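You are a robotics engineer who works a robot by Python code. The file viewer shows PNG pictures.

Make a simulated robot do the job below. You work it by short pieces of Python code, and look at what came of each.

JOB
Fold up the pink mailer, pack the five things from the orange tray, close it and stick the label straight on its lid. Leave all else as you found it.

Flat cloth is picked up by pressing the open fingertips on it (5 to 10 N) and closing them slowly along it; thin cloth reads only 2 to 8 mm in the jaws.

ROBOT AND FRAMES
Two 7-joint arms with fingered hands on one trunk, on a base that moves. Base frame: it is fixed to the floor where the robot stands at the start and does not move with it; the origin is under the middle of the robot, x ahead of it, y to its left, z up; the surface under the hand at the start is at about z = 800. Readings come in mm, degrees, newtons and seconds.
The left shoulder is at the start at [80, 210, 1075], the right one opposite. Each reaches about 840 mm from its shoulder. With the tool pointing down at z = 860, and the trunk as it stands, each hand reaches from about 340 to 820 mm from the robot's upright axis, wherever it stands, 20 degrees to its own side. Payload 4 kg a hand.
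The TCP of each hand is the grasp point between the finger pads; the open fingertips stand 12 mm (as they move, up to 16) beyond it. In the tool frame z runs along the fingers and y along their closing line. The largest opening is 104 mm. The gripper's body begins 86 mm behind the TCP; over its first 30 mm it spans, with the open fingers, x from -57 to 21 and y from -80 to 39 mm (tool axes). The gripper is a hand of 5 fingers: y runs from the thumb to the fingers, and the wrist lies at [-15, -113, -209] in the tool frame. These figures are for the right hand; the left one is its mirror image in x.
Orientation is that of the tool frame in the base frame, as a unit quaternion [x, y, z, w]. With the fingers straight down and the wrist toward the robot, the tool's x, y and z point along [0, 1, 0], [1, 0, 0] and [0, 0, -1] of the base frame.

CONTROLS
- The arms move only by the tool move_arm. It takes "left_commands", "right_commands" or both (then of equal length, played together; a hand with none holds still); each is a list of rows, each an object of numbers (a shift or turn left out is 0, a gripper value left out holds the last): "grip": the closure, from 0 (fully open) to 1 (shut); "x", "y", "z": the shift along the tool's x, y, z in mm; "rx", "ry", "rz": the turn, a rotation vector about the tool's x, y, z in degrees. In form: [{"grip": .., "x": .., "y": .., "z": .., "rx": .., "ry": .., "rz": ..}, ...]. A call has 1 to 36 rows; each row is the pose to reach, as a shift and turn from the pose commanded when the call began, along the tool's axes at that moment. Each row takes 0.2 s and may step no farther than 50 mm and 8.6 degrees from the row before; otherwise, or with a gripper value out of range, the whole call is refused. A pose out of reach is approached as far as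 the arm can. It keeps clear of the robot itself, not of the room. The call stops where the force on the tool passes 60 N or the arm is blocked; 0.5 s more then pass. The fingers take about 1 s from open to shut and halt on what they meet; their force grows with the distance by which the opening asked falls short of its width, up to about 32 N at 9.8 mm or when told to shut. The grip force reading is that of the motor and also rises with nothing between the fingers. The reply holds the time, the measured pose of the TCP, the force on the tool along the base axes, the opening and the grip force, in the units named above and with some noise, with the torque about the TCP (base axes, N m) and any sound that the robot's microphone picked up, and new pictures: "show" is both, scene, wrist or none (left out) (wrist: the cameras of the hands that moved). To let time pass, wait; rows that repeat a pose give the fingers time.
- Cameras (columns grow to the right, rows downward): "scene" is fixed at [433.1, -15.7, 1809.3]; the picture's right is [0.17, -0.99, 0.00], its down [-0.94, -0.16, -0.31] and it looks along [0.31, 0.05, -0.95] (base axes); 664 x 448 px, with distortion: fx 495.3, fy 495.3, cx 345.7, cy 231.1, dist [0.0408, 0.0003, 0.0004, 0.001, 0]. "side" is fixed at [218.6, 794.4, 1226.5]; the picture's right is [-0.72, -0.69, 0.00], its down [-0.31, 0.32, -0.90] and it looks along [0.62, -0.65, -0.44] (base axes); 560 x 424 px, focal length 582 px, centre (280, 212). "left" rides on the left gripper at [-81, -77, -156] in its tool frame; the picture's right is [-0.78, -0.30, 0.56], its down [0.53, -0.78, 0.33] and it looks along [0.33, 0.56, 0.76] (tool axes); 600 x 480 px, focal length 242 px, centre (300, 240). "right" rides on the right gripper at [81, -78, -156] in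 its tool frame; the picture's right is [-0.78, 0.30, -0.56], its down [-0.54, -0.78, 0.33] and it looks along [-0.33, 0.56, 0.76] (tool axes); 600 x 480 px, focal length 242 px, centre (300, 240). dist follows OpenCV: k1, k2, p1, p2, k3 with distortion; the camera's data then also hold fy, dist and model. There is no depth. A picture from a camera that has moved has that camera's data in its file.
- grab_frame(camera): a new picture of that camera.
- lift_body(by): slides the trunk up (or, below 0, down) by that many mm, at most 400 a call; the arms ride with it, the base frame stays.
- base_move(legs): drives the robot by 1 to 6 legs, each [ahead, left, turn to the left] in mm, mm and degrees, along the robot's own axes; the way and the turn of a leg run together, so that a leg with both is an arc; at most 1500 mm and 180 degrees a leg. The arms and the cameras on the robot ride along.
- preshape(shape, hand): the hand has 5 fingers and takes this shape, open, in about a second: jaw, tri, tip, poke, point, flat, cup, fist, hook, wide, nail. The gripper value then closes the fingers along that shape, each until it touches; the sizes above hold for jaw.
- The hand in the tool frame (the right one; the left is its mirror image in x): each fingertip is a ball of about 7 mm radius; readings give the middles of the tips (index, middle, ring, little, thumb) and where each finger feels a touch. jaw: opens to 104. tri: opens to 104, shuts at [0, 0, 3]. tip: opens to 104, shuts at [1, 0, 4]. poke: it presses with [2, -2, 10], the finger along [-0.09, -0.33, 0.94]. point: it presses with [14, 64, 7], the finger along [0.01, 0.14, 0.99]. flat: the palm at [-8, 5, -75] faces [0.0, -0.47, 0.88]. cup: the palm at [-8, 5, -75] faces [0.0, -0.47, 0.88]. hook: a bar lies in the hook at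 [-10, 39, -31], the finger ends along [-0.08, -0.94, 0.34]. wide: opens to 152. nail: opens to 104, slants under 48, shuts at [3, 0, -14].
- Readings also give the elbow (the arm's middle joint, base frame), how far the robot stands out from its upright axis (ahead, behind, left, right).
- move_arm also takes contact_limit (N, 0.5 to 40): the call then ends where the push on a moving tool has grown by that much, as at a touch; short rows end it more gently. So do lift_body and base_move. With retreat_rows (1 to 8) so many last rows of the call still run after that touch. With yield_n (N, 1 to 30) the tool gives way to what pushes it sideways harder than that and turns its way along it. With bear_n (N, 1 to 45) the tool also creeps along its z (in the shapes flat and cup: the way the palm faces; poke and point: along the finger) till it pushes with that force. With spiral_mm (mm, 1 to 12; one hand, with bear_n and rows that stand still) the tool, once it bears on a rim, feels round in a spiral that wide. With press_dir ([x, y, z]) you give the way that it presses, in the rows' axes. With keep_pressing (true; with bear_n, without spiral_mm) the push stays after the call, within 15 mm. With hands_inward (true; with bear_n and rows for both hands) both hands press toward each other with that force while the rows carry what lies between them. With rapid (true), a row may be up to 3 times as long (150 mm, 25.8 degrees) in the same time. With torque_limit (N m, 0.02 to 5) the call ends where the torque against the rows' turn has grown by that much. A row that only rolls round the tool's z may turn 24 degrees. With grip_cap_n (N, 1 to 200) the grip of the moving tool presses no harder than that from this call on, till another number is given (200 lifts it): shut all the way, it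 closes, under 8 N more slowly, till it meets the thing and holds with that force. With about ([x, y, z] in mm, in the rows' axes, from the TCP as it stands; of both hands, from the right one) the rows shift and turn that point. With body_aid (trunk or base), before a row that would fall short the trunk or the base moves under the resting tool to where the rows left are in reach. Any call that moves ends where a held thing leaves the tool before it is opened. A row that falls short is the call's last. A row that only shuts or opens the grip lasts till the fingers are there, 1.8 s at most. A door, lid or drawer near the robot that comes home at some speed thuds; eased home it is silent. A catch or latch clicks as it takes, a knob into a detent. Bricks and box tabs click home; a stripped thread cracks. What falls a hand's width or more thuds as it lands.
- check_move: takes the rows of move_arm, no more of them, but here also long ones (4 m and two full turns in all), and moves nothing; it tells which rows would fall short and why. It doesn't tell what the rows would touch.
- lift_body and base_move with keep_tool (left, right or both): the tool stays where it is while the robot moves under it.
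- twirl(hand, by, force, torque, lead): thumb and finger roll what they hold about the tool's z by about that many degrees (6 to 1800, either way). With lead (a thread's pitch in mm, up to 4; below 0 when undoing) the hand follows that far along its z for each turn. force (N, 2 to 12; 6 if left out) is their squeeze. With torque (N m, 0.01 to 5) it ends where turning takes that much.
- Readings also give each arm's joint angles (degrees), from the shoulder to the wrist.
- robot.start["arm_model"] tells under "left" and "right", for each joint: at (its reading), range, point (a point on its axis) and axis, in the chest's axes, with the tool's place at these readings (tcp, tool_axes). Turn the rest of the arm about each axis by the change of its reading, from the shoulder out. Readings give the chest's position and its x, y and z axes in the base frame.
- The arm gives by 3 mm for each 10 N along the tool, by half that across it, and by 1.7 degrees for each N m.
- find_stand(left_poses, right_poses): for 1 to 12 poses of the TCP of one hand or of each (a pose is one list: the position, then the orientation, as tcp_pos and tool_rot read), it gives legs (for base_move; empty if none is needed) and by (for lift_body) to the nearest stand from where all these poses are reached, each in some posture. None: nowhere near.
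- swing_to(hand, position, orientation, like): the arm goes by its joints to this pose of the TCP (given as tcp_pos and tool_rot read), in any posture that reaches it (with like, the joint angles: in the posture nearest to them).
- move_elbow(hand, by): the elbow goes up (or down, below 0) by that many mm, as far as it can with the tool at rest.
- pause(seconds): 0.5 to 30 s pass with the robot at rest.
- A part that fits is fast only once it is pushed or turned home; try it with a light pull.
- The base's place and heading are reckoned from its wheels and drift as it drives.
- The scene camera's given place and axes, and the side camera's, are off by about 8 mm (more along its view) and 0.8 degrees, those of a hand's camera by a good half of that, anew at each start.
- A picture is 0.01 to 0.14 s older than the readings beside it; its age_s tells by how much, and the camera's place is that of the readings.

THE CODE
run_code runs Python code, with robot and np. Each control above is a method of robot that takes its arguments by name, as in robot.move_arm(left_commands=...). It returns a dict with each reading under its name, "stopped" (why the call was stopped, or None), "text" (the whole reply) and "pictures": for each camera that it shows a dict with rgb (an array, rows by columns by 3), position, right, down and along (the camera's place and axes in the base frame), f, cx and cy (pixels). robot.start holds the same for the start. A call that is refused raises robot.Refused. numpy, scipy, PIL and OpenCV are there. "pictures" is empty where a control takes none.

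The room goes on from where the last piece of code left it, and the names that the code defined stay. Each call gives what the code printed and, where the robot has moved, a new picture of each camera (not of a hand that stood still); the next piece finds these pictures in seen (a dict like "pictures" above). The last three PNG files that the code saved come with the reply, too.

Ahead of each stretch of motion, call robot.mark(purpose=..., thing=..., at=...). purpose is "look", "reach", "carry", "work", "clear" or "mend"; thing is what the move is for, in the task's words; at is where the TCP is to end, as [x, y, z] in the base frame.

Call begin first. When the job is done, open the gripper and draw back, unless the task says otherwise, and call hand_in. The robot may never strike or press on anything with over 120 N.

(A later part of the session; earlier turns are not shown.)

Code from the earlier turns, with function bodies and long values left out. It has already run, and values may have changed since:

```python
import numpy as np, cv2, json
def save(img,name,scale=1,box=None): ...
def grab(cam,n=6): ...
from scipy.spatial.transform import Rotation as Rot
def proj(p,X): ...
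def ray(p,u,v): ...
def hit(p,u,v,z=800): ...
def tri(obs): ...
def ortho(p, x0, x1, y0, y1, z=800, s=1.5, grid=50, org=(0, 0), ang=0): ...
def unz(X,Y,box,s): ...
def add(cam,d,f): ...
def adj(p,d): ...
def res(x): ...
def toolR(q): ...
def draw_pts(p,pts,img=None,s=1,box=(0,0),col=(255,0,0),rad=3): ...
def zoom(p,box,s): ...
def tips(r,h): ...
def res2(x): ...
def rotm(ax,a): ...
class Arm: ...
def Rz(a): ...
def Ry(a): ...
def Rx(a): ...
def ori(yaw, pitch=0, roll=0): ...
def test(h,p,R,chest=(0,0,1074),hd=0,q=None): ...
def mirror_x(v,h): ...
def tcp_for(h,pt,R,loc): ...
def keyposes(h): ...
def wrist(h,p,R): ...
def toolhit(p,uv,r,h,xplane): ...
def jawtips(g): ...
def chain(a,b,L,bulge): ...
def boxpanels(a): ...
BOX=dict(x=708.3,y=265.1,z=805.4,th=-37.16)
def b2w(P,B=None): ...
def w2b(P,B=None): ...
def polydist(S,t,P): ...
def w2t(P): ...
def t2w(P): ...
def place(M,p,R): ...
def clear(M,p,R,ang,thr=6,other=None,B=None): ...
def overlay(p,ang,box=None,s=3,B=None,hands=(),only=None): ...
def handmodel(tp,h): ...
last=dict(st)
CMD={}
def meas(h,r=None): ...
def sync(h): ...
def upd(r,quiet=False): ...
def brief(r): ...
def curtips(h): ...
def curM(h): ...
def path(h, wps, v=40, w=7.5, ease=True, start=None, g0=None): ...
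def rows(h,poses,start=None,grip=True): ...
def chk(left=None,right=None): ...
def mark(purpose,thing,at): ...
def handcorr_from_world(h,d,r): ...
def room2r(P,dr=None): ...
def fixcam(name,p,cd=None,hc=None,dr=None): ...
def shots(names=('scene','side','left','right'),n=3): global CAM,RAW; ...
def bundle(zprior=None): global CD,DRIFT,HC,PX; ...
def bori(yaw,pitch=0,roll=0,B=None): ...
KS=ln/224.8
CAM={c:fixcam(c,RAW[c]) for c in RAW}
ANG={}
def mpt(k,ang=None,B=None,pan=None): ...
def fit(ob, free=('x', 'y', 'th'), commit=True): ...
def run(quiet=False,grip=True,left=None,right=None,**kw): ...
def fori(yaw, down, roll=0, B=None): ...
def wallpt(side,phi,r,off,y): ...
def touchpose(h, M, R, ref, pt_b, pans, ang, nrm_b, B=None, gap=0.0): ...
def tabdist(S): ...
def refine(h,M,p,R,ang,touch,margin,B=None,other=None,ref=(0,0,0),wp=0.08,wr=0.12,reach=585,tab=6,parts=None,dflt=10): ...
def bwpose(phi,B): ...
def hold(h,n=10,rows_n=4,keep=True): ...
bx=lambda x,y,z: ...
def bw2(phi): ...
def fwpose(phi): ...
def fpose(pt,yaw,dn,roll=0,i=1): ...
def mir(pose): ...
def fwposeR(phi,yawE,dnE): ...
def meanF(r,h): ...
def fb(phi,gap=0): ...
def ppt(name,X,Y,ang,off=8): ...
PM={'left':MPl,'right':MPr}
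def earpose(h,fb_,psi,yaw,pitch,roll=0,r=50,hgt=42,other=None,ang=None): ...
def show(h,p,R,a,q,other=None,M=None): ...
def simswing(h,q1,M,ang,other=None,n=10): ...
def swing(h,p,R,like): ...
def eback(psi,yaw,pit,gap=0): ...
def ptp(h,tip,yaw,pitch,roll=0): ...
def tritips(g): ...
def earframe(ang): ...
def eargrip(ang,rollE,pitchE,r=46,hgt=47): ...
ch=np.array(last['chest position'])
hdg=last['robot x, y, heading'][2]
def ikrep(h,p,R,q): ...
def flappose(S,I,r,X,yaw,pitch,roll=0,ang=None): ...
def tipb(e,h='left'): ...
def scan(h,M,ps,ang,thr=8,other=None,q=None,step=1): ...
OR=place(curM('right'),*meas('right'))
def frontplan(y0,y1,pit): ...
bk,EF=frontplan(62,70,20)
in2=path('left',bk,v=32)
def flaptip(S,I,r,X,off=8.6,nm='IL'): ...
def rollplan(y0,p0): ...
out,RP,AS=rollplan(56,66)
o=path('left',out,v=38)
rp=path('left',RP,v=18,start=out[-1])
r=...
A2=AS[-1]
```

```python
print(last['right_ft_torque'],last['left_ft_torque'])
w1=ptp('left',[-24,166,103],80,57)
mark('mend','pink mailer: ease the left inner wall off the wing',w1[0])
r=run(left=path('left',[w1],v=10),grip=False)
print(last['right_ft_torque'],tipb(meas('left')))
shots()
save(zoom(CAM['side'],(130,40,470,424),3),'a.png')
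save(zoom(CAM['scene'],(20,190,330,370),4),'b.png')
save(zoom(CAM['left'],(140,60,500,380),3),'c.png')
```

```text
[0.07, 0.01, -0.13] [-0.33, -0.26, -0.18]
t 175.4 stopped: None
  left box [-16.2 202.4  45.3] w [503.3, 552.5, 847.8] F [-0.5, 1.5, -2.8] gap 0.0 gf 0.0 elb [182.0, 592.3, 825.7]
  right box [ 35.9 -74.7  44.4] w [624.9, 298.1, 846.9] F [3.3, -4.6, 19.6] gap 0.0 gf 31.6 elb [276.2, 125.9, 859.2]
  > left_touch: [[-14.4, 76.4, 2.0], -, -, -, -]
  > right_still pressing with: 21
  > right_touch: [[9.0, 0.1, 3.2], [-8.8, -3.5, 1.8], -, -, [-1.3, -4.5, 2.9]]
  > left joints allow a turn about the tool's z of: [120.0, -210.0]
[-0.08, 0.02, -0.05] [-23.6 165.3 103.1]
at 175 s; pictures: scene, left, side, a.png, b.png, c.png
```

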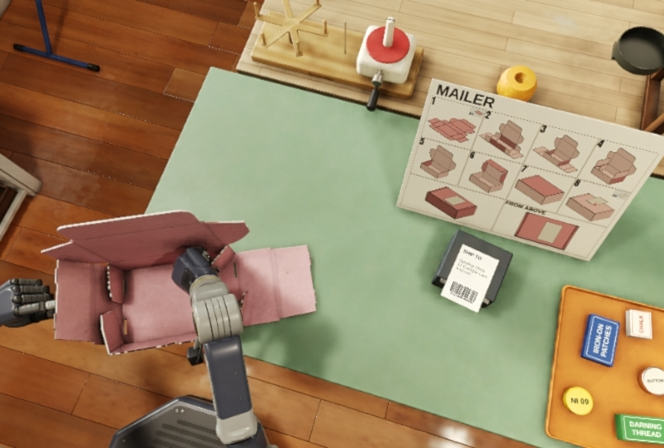

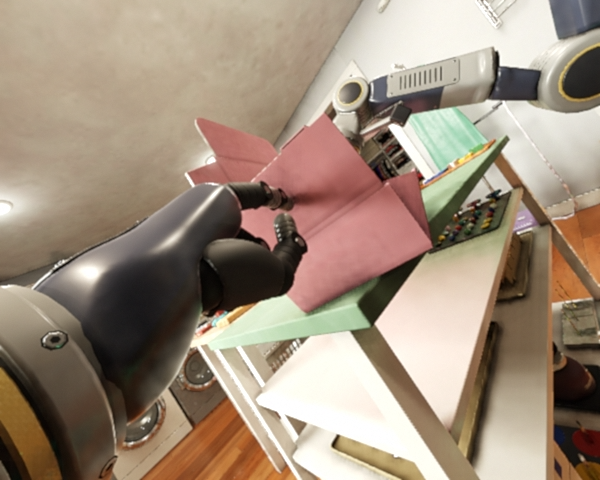

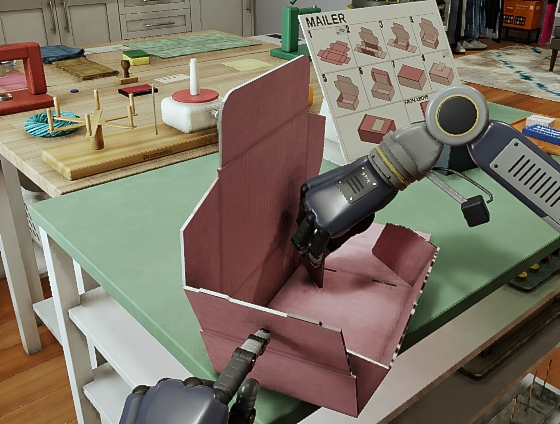

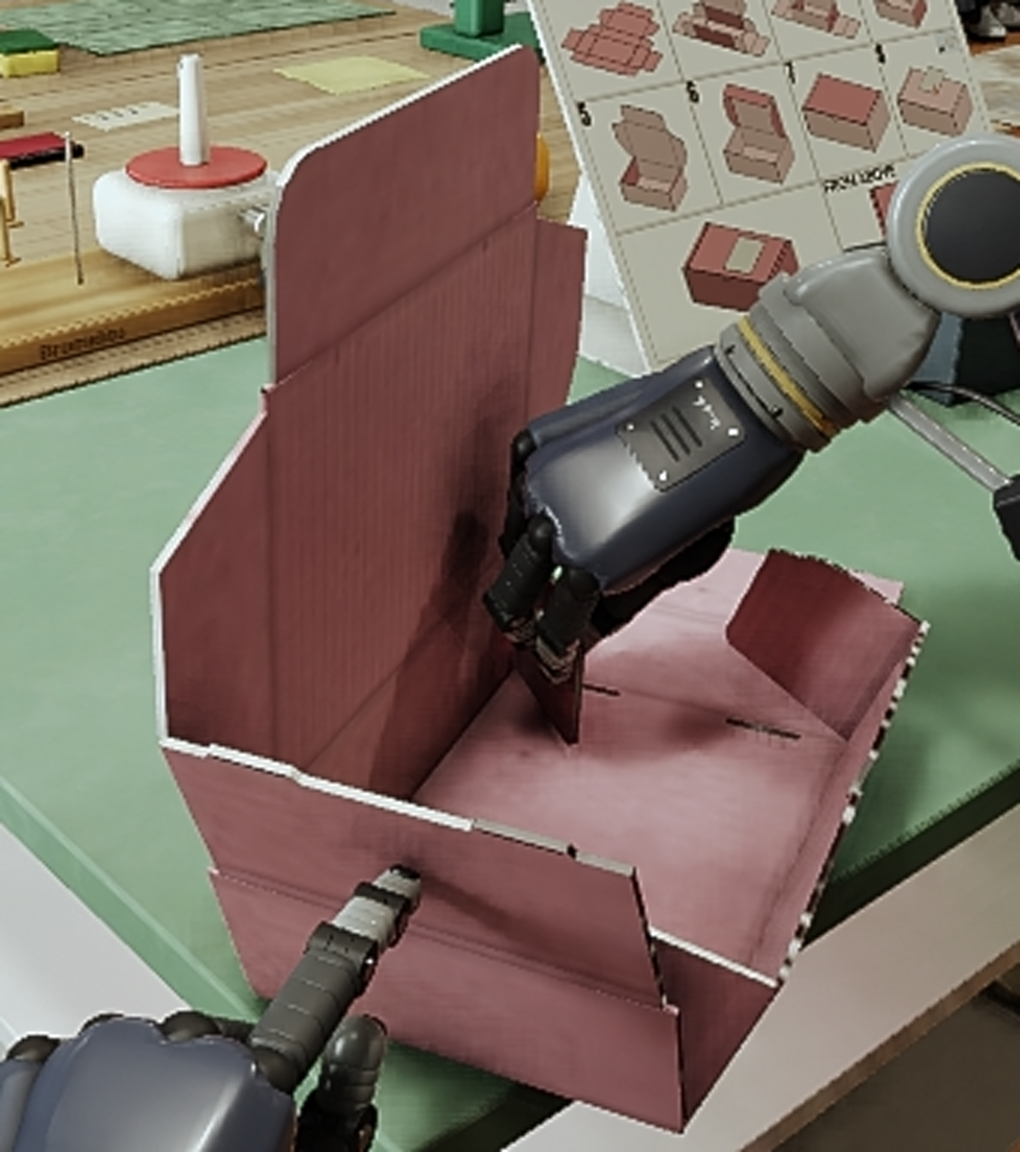

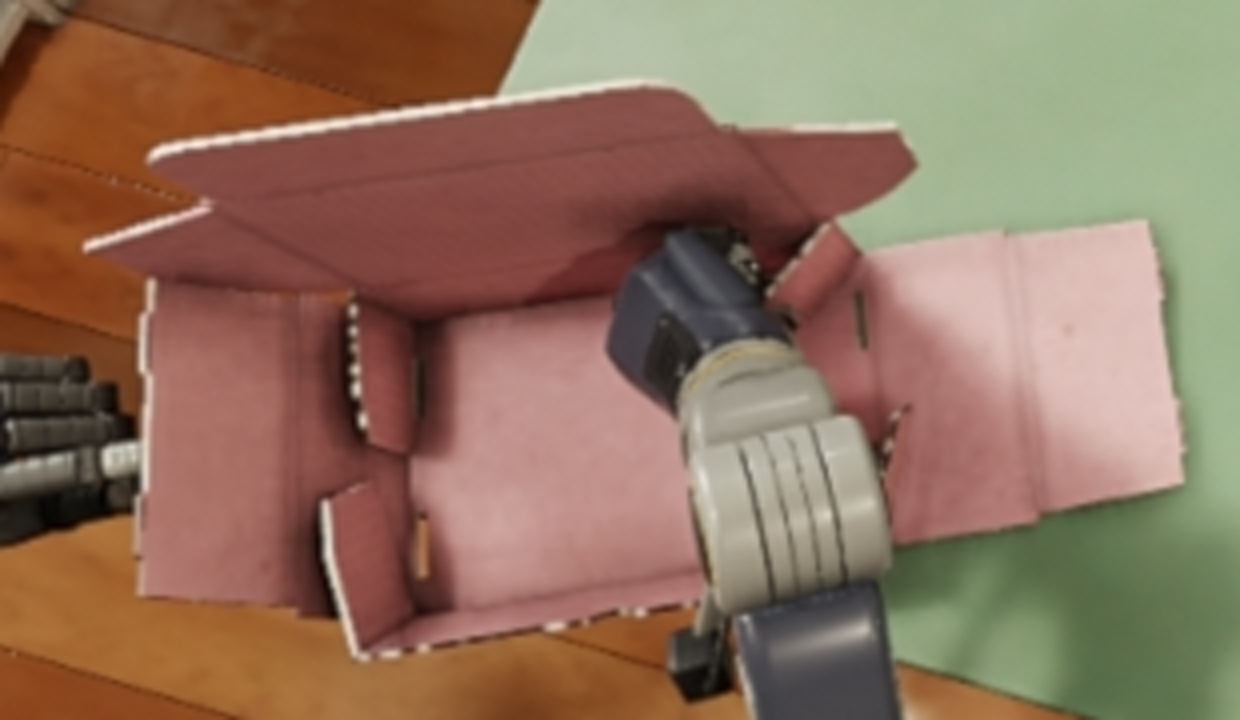

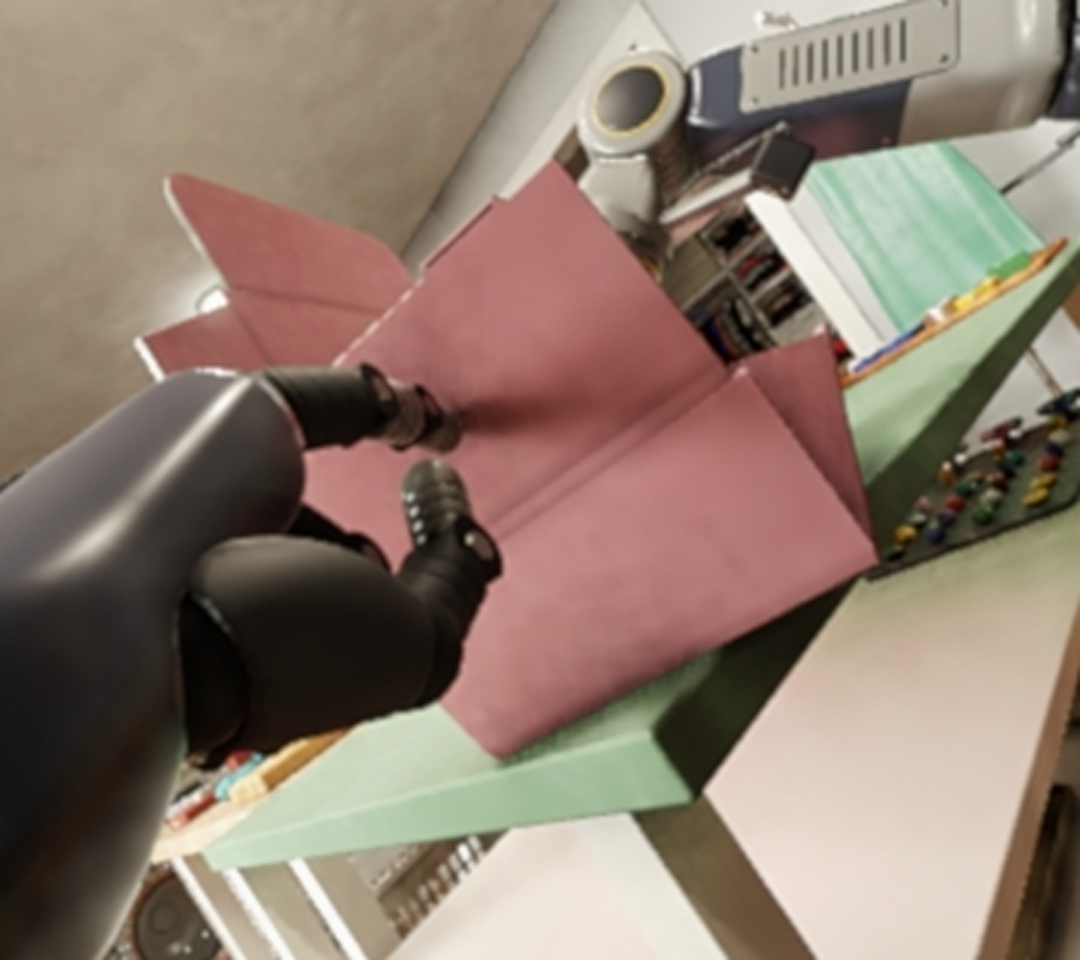

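```python
ANG.update(SL=75,IL=-10,F=68,eFL=80)
fit([('scene',(20,190,330,370),4,{'sLF':(423,544),'sLB':(421,387),'sRB':(861,320),'iRB':(1146,220),'iRF':(1183,483),'oRB':(1004,231),'oRF':(1037,521),'eLB0':(408,454),'fL':(360,657),'eLF':(364,484),'eLF2':(326,501),'iLB':(151,281),'iLF':(141,594),'wL':(86,248),'wR':(895,127),'lidL':(205,203)}),
     ('side',(130,40,470,424),3,{'sRF':(763,729),'fL':(779,986),'fR':(926,624),'iLF':(634,869),'iLB':(163,742),'oLF':(678,1008),'oLB':(209,868),'wL':(156,572),'wR':(587,230),'lidL':(264,390),'lidR':(537,205),'eRB0':(573,743),'eRF':(770,550),'eRF0':(728,638)}),
     ('left',(140,60,500,380),3,{'iLF':(555,158),'oLF':(742,368),'fL':(826,335)})],free=('x','y','th','B','lid','eBL','eBR','F','eFL','eFR','SL','IL','wL'))
print(w2b(tips(last,'left'))[0]); print(w2b(tips(last,'right')))
save(overlay(CAM['side'],ANG,(130,40,470,424),3),'a.png')
save(overlay(CAM['scene'],ANG,(20,190,330,370),4),'b.png')
save(overlay(CAM['right'],ANG,None,1.5),'c.png')
```

```text
{'x': 563.1, 'y': 353.3, 'th': 19.1, 'B': 88.5, 'lid': 5.0, 'eBL': 89.6, 'eBR': 137.7, 'F': 70.4, 'eFL': 95.8, 'eFR': 71.6, 'SL': 72.2, 'IL': -6.5, 'wL': 2.8} res {'sc:fL': (-2.3, 0.1), 'sc:eLF': (-0.7, 1.7), 'sc:eLF2': (6.4, 12.3), 'sc:iLB': (-0.4, -1.6), 'si:fL': (-0.3, -2.6), 'si:fR': (0.6, -1.5), 'si:iLB': (-1.9, -2.3), 'si:eRF0': (-1.6, -1.1), 'le:iLF': (0.8, -3.8), 'le:oLF': (1.7, -1.9), 'le:fL': (-1.2, -6.0)}
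[ -2.  171.3 104.5]
[[ 39.  -65.8  37.4]
 [ 49.2 -77.4  48.2]
 [ 29.  -70.1 113. ]
 [ 34.7 -75.9 123.6]
 [ 36.7 -79.5  42.6]]
at 175 s; pictures: a.png, b.png, c.png
```

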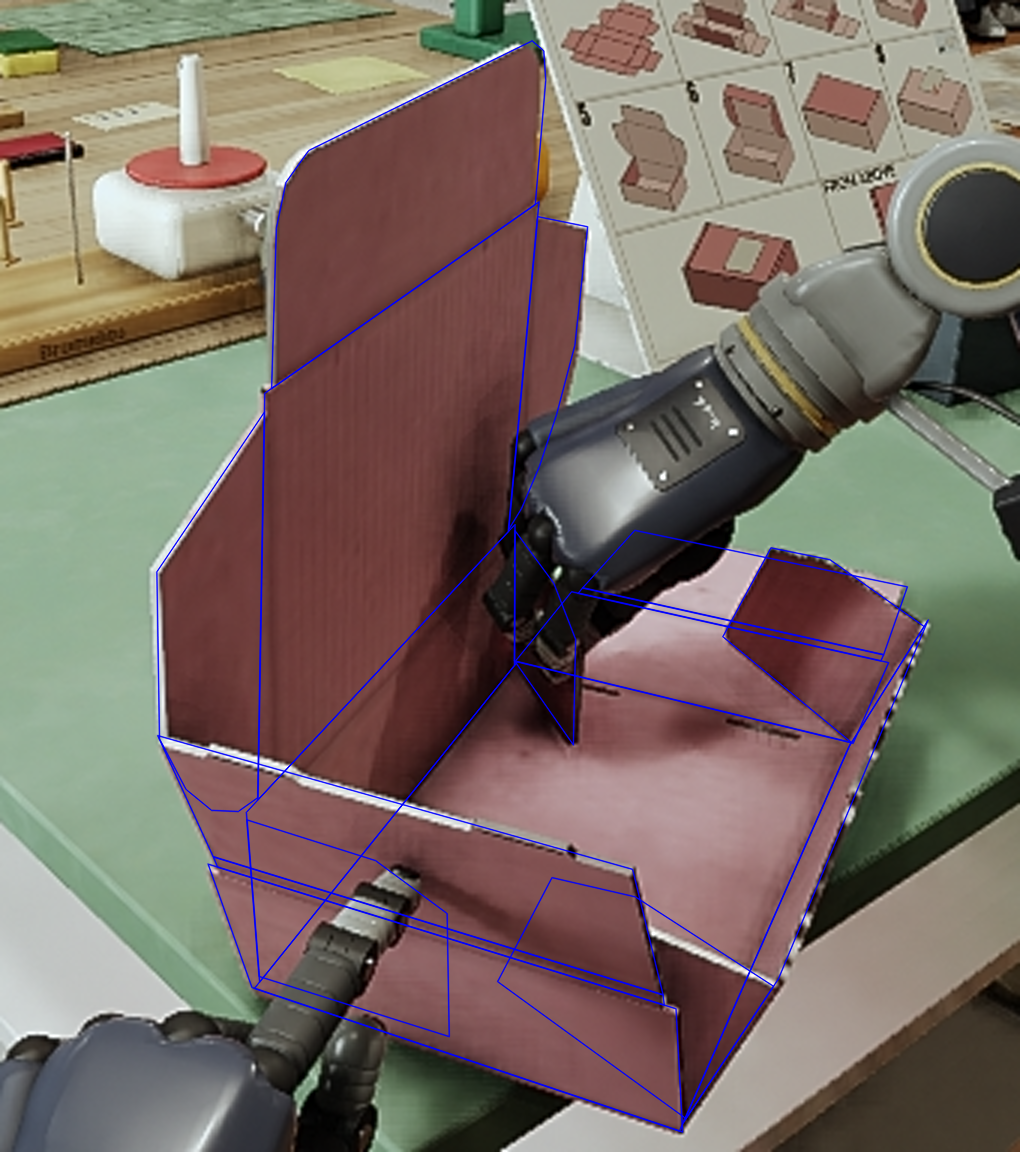

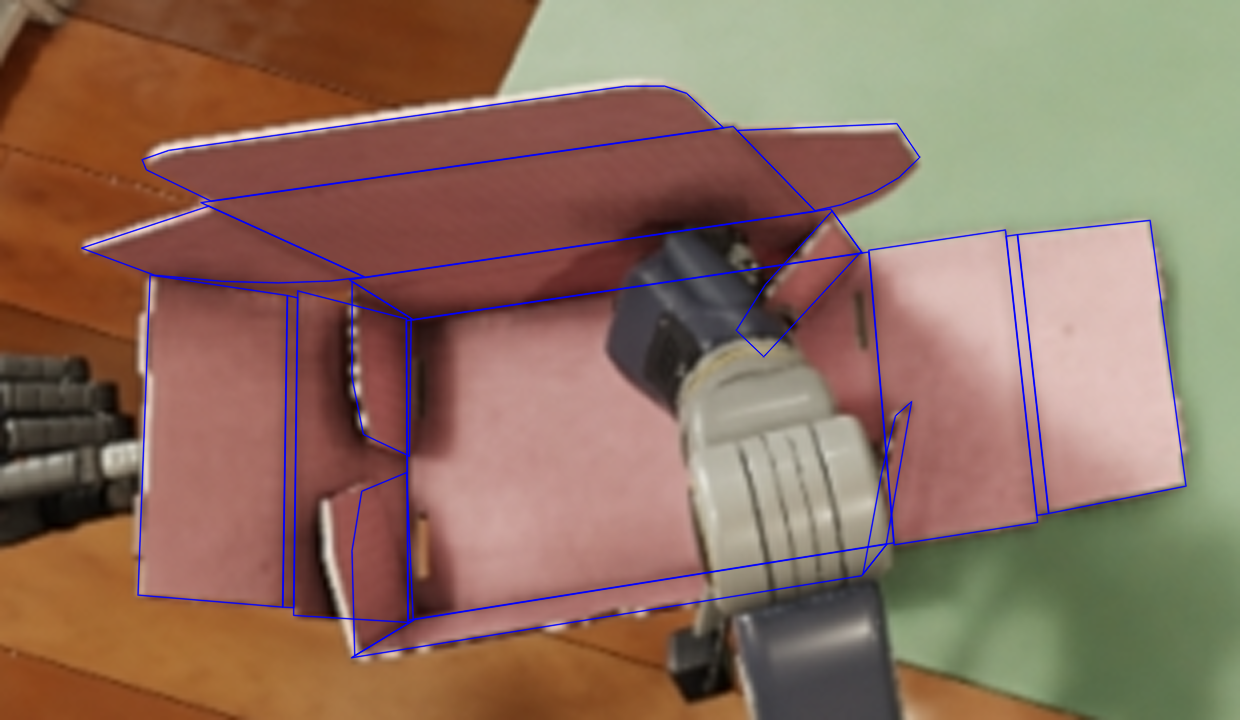

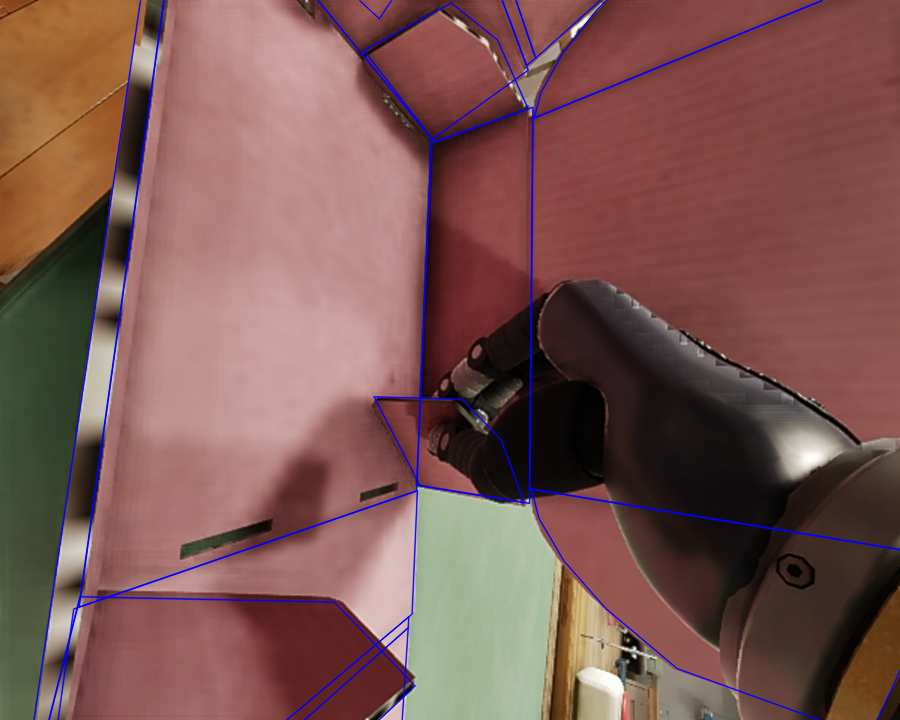

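```python
ANG.update(B=92.7,lid=0.8,eFL=78,wL=0)
def rotabout(pose,pt,ax,deg):
    Q=Rot.from_rotvec(np.array(ax,float)/np.linalg.norm(ax)*np.radians(deg)).as_matrix(); return pt+Q@(pose[0]-pt),Q@pose[1]
p,R=meas('right'); Yb=Rz(BOX['th'])@[0,1,0]
p1,R1=rotabout((p,R),p+R[:,2]*3,[0,0,1],-9)
p1,R1=rotabout((p1,R1),b2w([78,0,0]),Yb,6.5)
F=np.array(last['right_force']); p1=p1+np.array([F[0],F[1],0])*0.5
print(w2b(p),w2b(p1))
MR=curM('right')
print(clear(MR,p,R,ANG,12)); print(clear(MR,p1,R1,dict(ANG,B=87,lid=-1,eBR=131),12))
sync('right'); pr_=path('right',[(p1,R1)],v=3,w=2.5); print(len(pr_)); chk(right=pr_)
print(test('right',p1,R1,ch,hdg,np.array(last['right_joint angles']))[:3])
```

```text
[ 40.3 -72.5  44.4] [ 46.5 -75.   48.4]
lid-lf1:3 eBR-th3:-6
lid-lf1:0 eBR-th3:-9
6
check: every row is in reach
right fingertips at the last pose, as now bent (base frame): [[625.0, 306.0, 834.0], [638.0, 297.0, 843.0], [626.0, 302.0, 911.0], [633.0, 297.0, 920.0], [626.0, 292.0, 840.0]]
(array([ 15.2,  39.5, -40. ,  92.5,  34.2, -81.7, -47.9]), np.float64(0.0), np.float64(0.0))
at 175 s; pictures: scene, side
```

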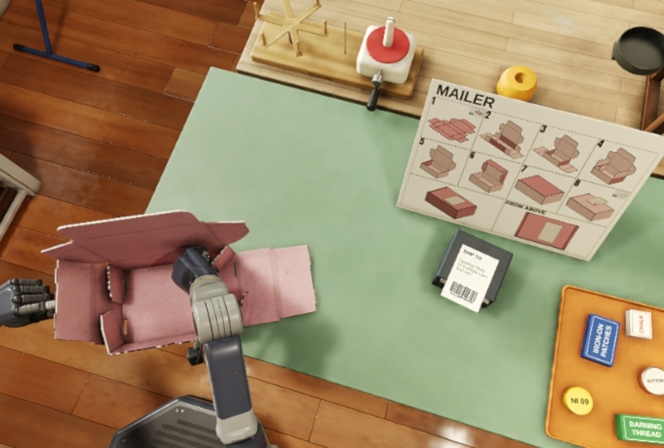

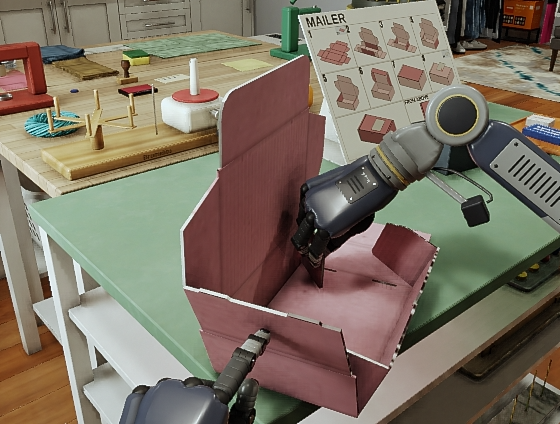

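```python
mark('mend','pink mailer: lean the back wall out, clear of the inner wall',p1)
d=CMD['right'][1].T@np.array([0,0,-1.])
r=run(right=pr_+[pr_[-1]]*2,grip=False,bear_n=5,press_dir=[round(float(x),4) for x in d])
print(last['right_ft_torque'])
shots()
save(overlay(CAM['side'],ANG,(130,40,470,424),3),'a.png')
save(overlay(CAM['scene'],ANG,(20,190,330,370),4),'b.png')
save(overlay(CAM['right'],ANG,None,1.5),'c.png')
```

```text
t 177.3 stopped: None
  left box [  8.9 207.7  45.2] w [503.4, 552.5, 847.7] F [-0.5, 0.5, -0.4] gap 96.2 gf 0.0 elb [179.5, 593.4, 826.8]
  right box [ 45.  -70.9  47.4] w [628.8, 301.1, 849.9] F [-1.0, 0.1, 5.7] gap 0.0 gf 32.7 elb [308.4, 129.4, 872.8]
  > left_mean force: [-1.01, 0.37, -0.29]
  > left_touch: [[-11.9, 67.6, 6.3], -, -, -, -]
  > right_mean force: [-0.9, -0.25, 5.69]
  > right_touch: [[9.2, 0.5, 3.8], [-9.5, -1.8, 1.5], -, [-49.1, 14.9, -44.5], [-0.2, -3.8, 1.6]]
  > right joints allow a turn about the tool's z of: [230.0, -160.0]
[-0.01, -0.13, -0.01]
at 177 s; pictures: scene, right, left, side, a.png, b.png, c.png
```

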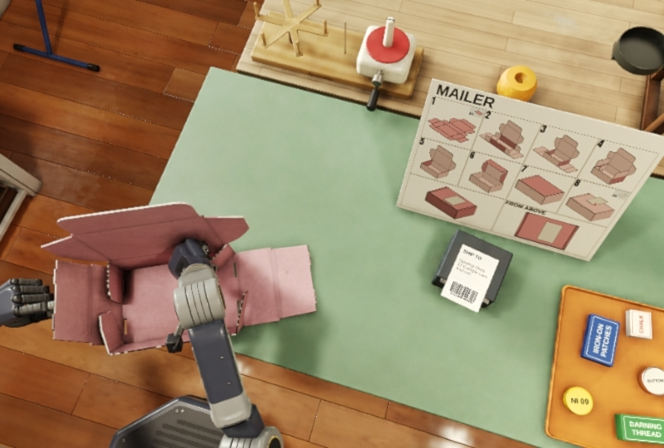

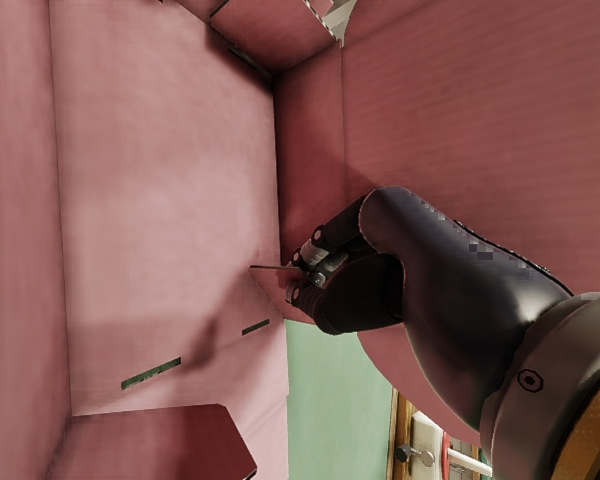

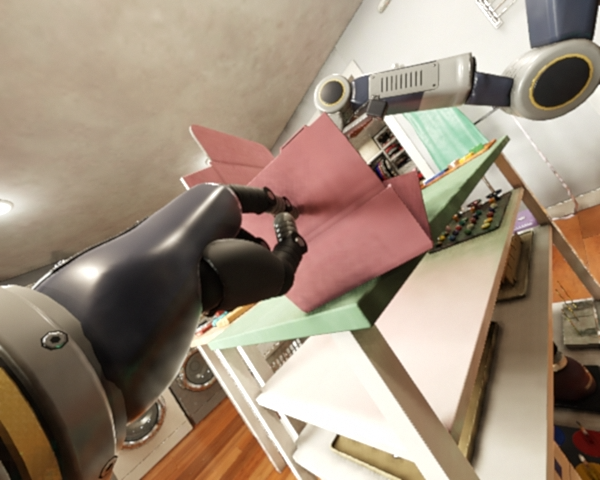

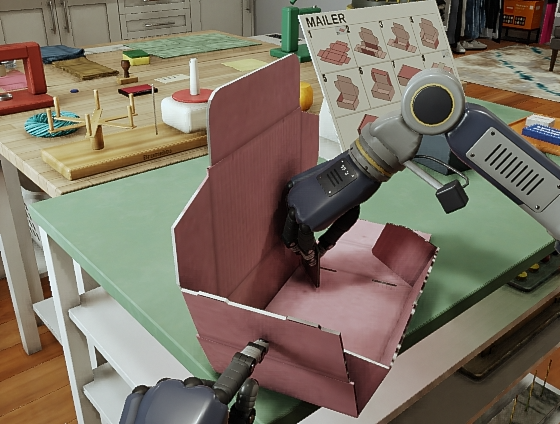

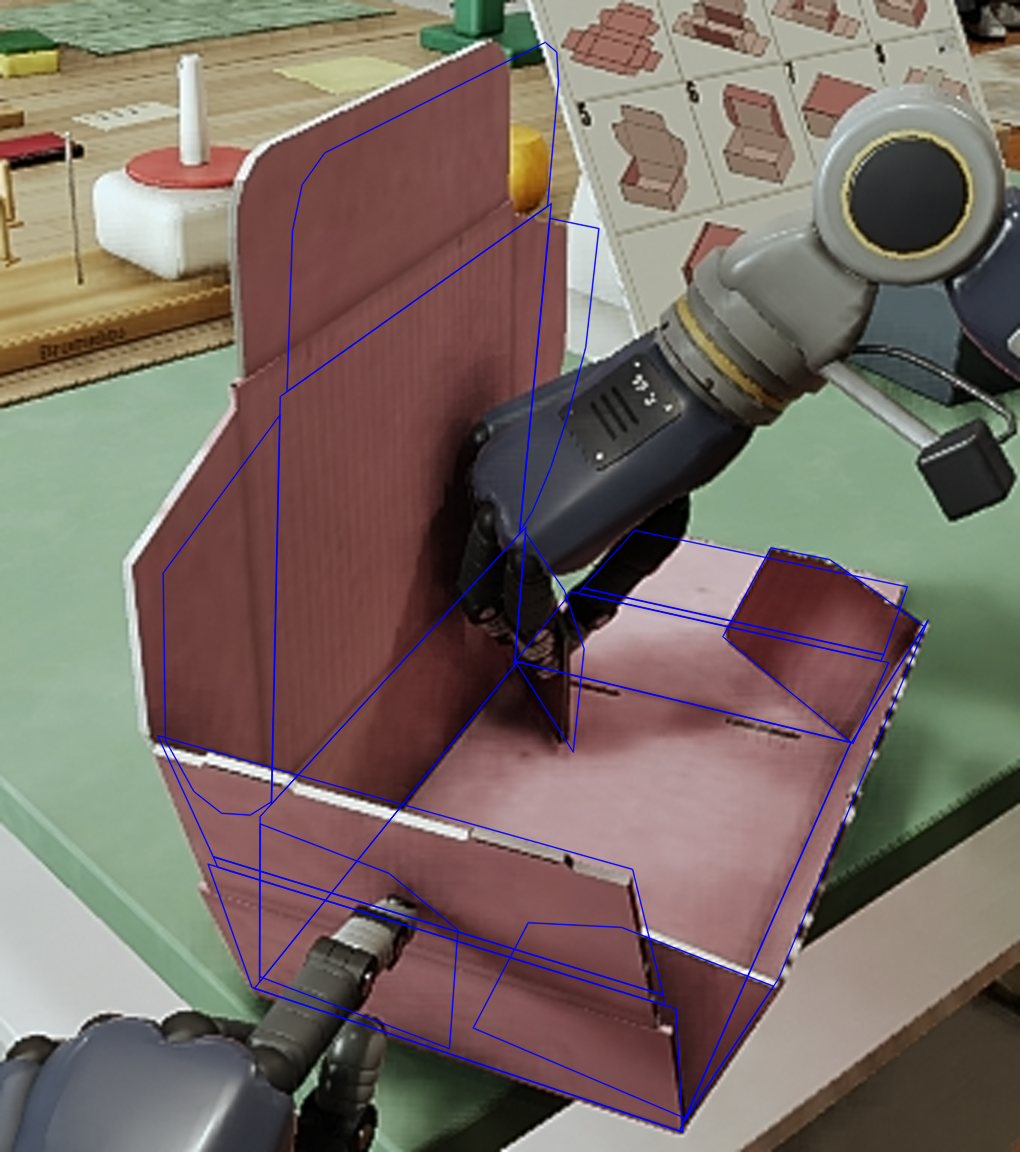

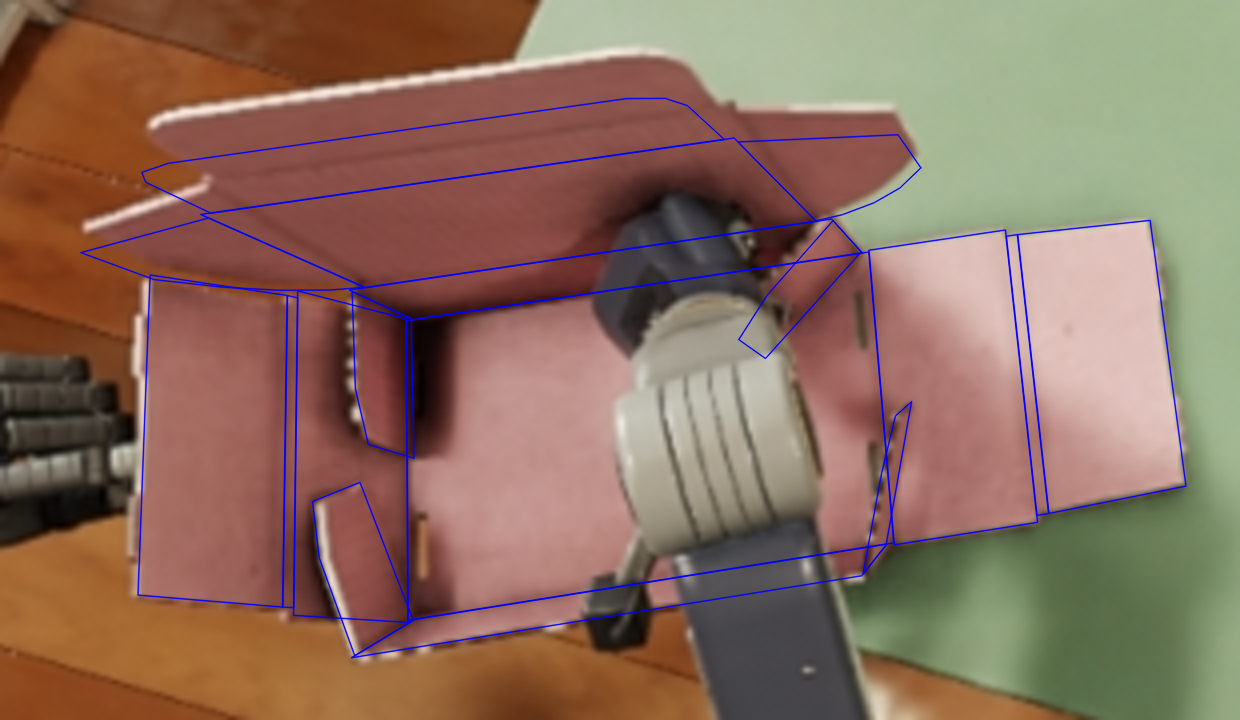

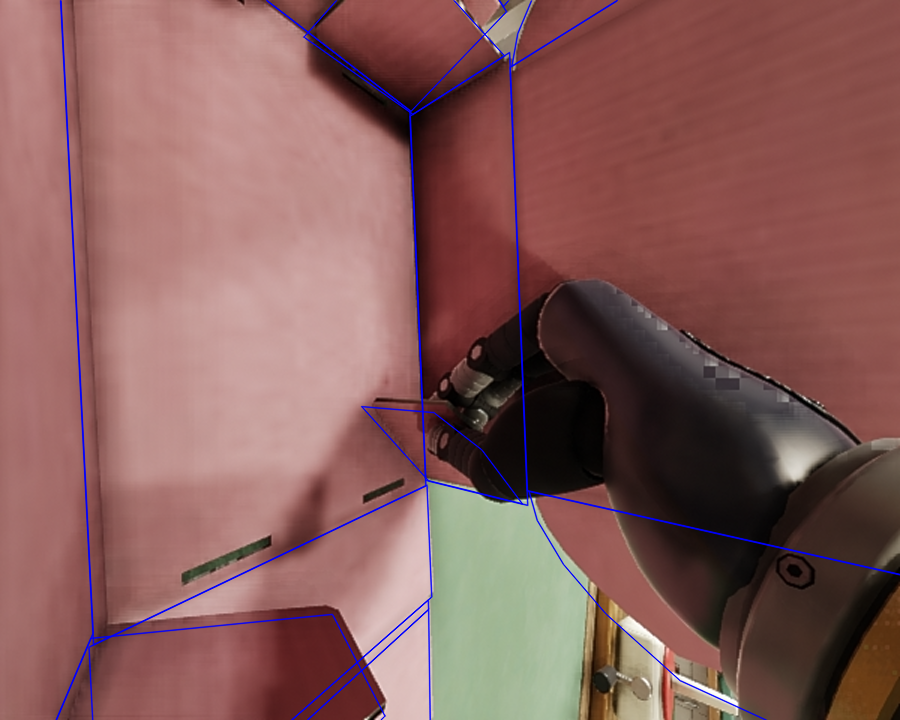

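```python
fit([('scene',(20,190,330,370),4,{'sLF':(423,544),'sRB':(861,320),'iRB':(1146,220),'iRF':(1183,483),'fL':(360,657),'iLB':(144,280),'iLF':(133,595),'wL':(86,229),'wR':(895,106),'lidL':(208,178),'lidR':(733,102),'eLF2':(322,552),'eLF':(319,504),'eLF0':(362,484)}),
     ('side',(130,40,470,424),3,{'sRF':(763,729),'fL':(779,986),'fR':(926,624),'iLF':(631,878),'iLB':(153,750),'oLF':(672,1029),'oLB':(201,886),'wL':(129,566),'wR':(567,221),'lidL':(234,384),'lidR':(511,201),'eRB0':(567,742)})],free=('x','y','th','B','lid','eBR','F','eFL','SL','IL'))
A3=dict(ANG,B=88)
save(overlay(CAM['right'],None,(190,0,400,130),6),'a.png')
save(overlay(CAM['right'],ANG,(190,0,400,130),6),'b.png')
save(overlay(CAM['right'],ANG,(220,230,400,350),6),'c.png')
```

```text
{'x': 563.2, 'y': 352.8, 'th': 19.4, 'B': 89.7, 'lid': -0.7, 'eBR': 139.6, 'F': 70.5, 'eFL': 79.2, 'SL': 66.3, 'IL': 2.4} res {'sc:fL': (-1.7, 0.3), 'sc:lidL': (-1.7, 0.4), 'si:fL': (0.6, -3.2), 'si:fR': (0.2, -2.1), 'si:wL': (-1.5, -1.3)}
at 177 s; pictures: a.png, b.png, c.png
```

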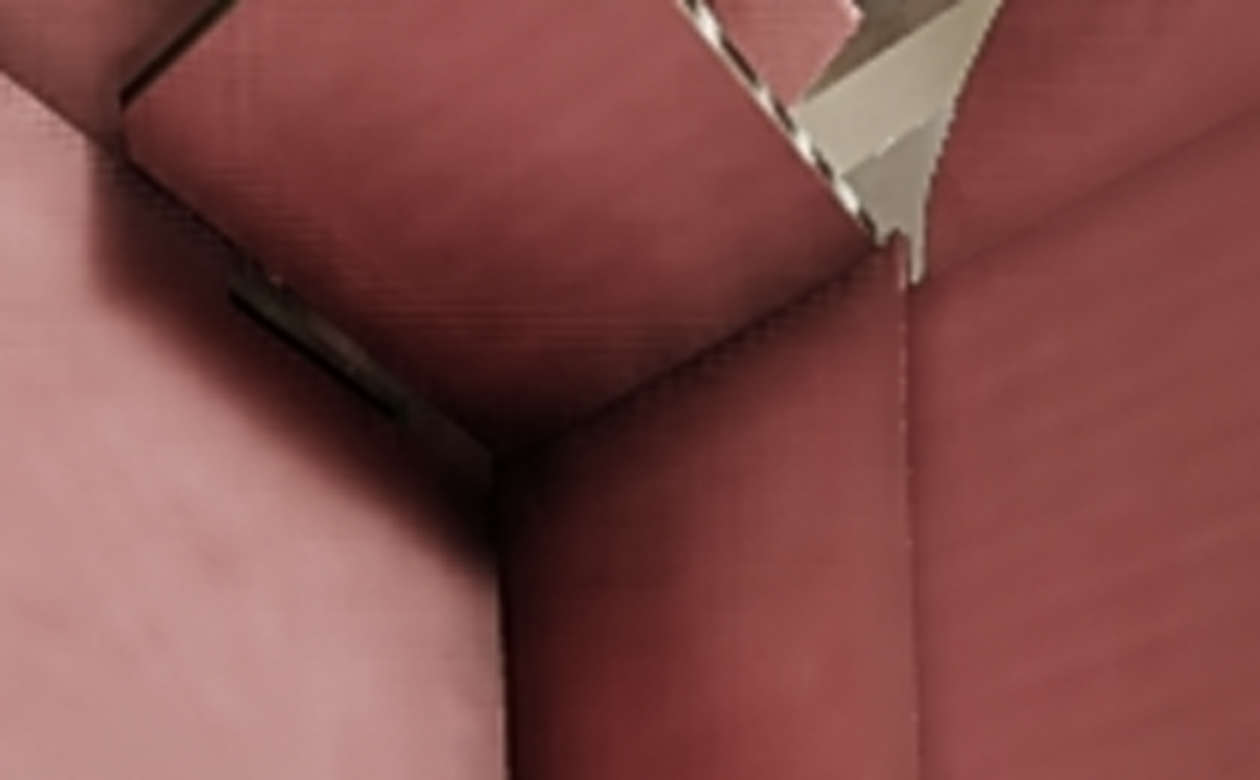

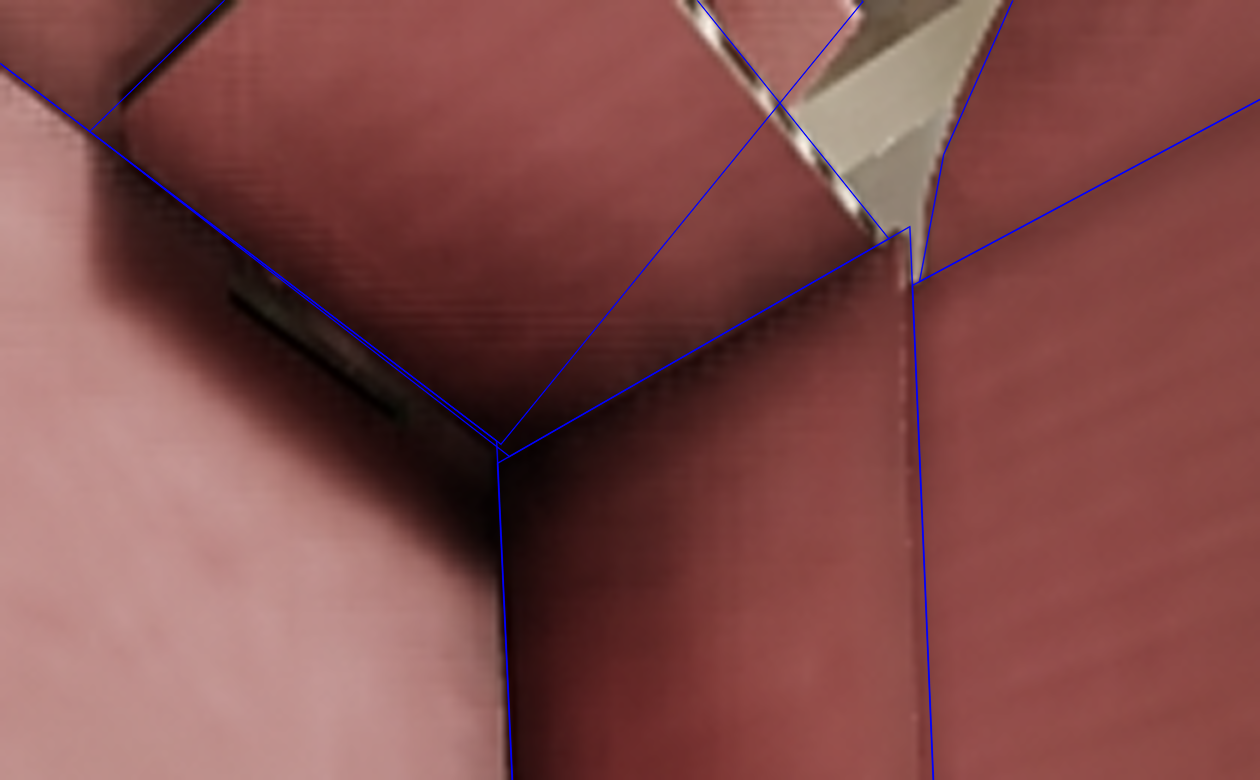

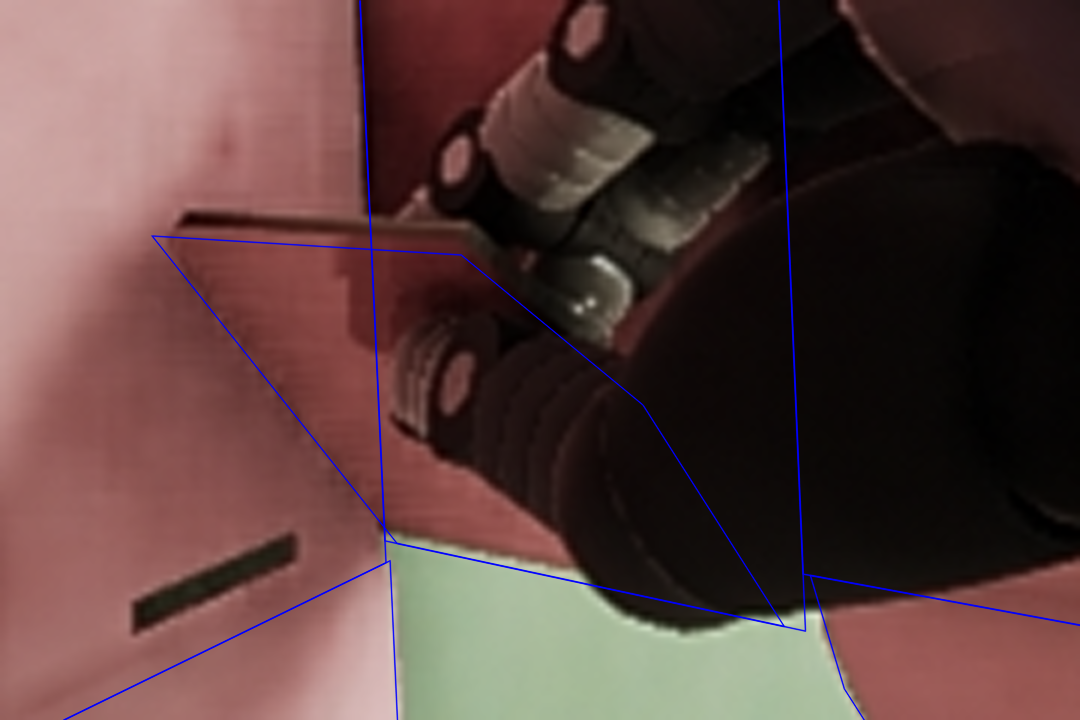

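```python
ANG.update(eBR=136)
OR=place(curM('right'),*meas('right'))
print(tipb(meas('left')))
W=[ptp('left',[-6,146,115],86,56),ptp('left',[-14,114,117],90,55)]
ps=path('left',W,v=12); chk(left=ps)
scan('left',PM['left'],ps,dict(ANG,SL=85,IL=70),8,OR,None,2)
mark('work','pink mailer: roll the left inner wall over',W[-1][0])
r=run(left=ps[:3],grip=False,contact_limit=5,quiet=True); print(r['left_force'],r['right_force'],tipb(meas('left')))
if not r['bad']: r=run(left=ps[3:],grip=False,contact_limit=5)
shots()
A2=dict(ANG,SL=80,IL=45)
save(overlay(CAM['side'],A2,(130,40,470,424),3),'a.png')
save(overlay(CAM['scene'],A2,(20,190,330,370),4),'b.png')
save(overlay(CAM['left'],A2,(140,60,500,380),3),'c.png')
```

```text
[ -0.3 172.  103.1]
check: every row is in reach
left fingertips at the last pose, as now bent (base frame): [[512.0, 456.0, 912.0], [506.0, 545.0, 890.0], [518.0, 556.0, 890.0], [528.0, 564.0, 893.0], [496.0, 493.0, 904.0]]
0 [9, 204, 47] [53, 1, -12, 94, 95, -101, -84]  
2 [6, 186, 56] [47, 1, -9, 96, 94, -98, -82]  
4 [3, 166, 59] [44, 2, -10, 97, 94, -96, -81]  
6 [0, 151, 60] [43, 2, -12, 97, 93, -95, -81]  
[-0.7, 0.1, 0.6] [-1.0, -0.9, 5.1] [ -6.4 147.6 113.4]
t 181.3 stopped: None
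  left box [  0.7 150.   60.5] w [513.9, 494.4, 863.0] F [-0.5, 1.7, 0.0] gap 0.0 gf 0.0 elb [181.3, 598.3, 821.1]
  right box [ 44.5 -72.4  46.9] w [629.3, 299.3, 849.4] F [-1.0, -1.9, 5.6] gap 0.0 gf 32.2 elb [308.4, 129.4, 872.8]
  > left_touch: [[-10.9, 69.0, 4.7], -, -, -, -]
  > right_touch: [[10.2, 0.2, 3.6], [-7.7, -2.8, 2.0], -, [-49.1, 15.6, -44.1], [0.2, -2.8, 1.7]]
  > left joints allow a turn about the tool's z of: [130.0, -200.0]
at 181 s; pictures: scene, left, side, a.png, b.png, c.png
```

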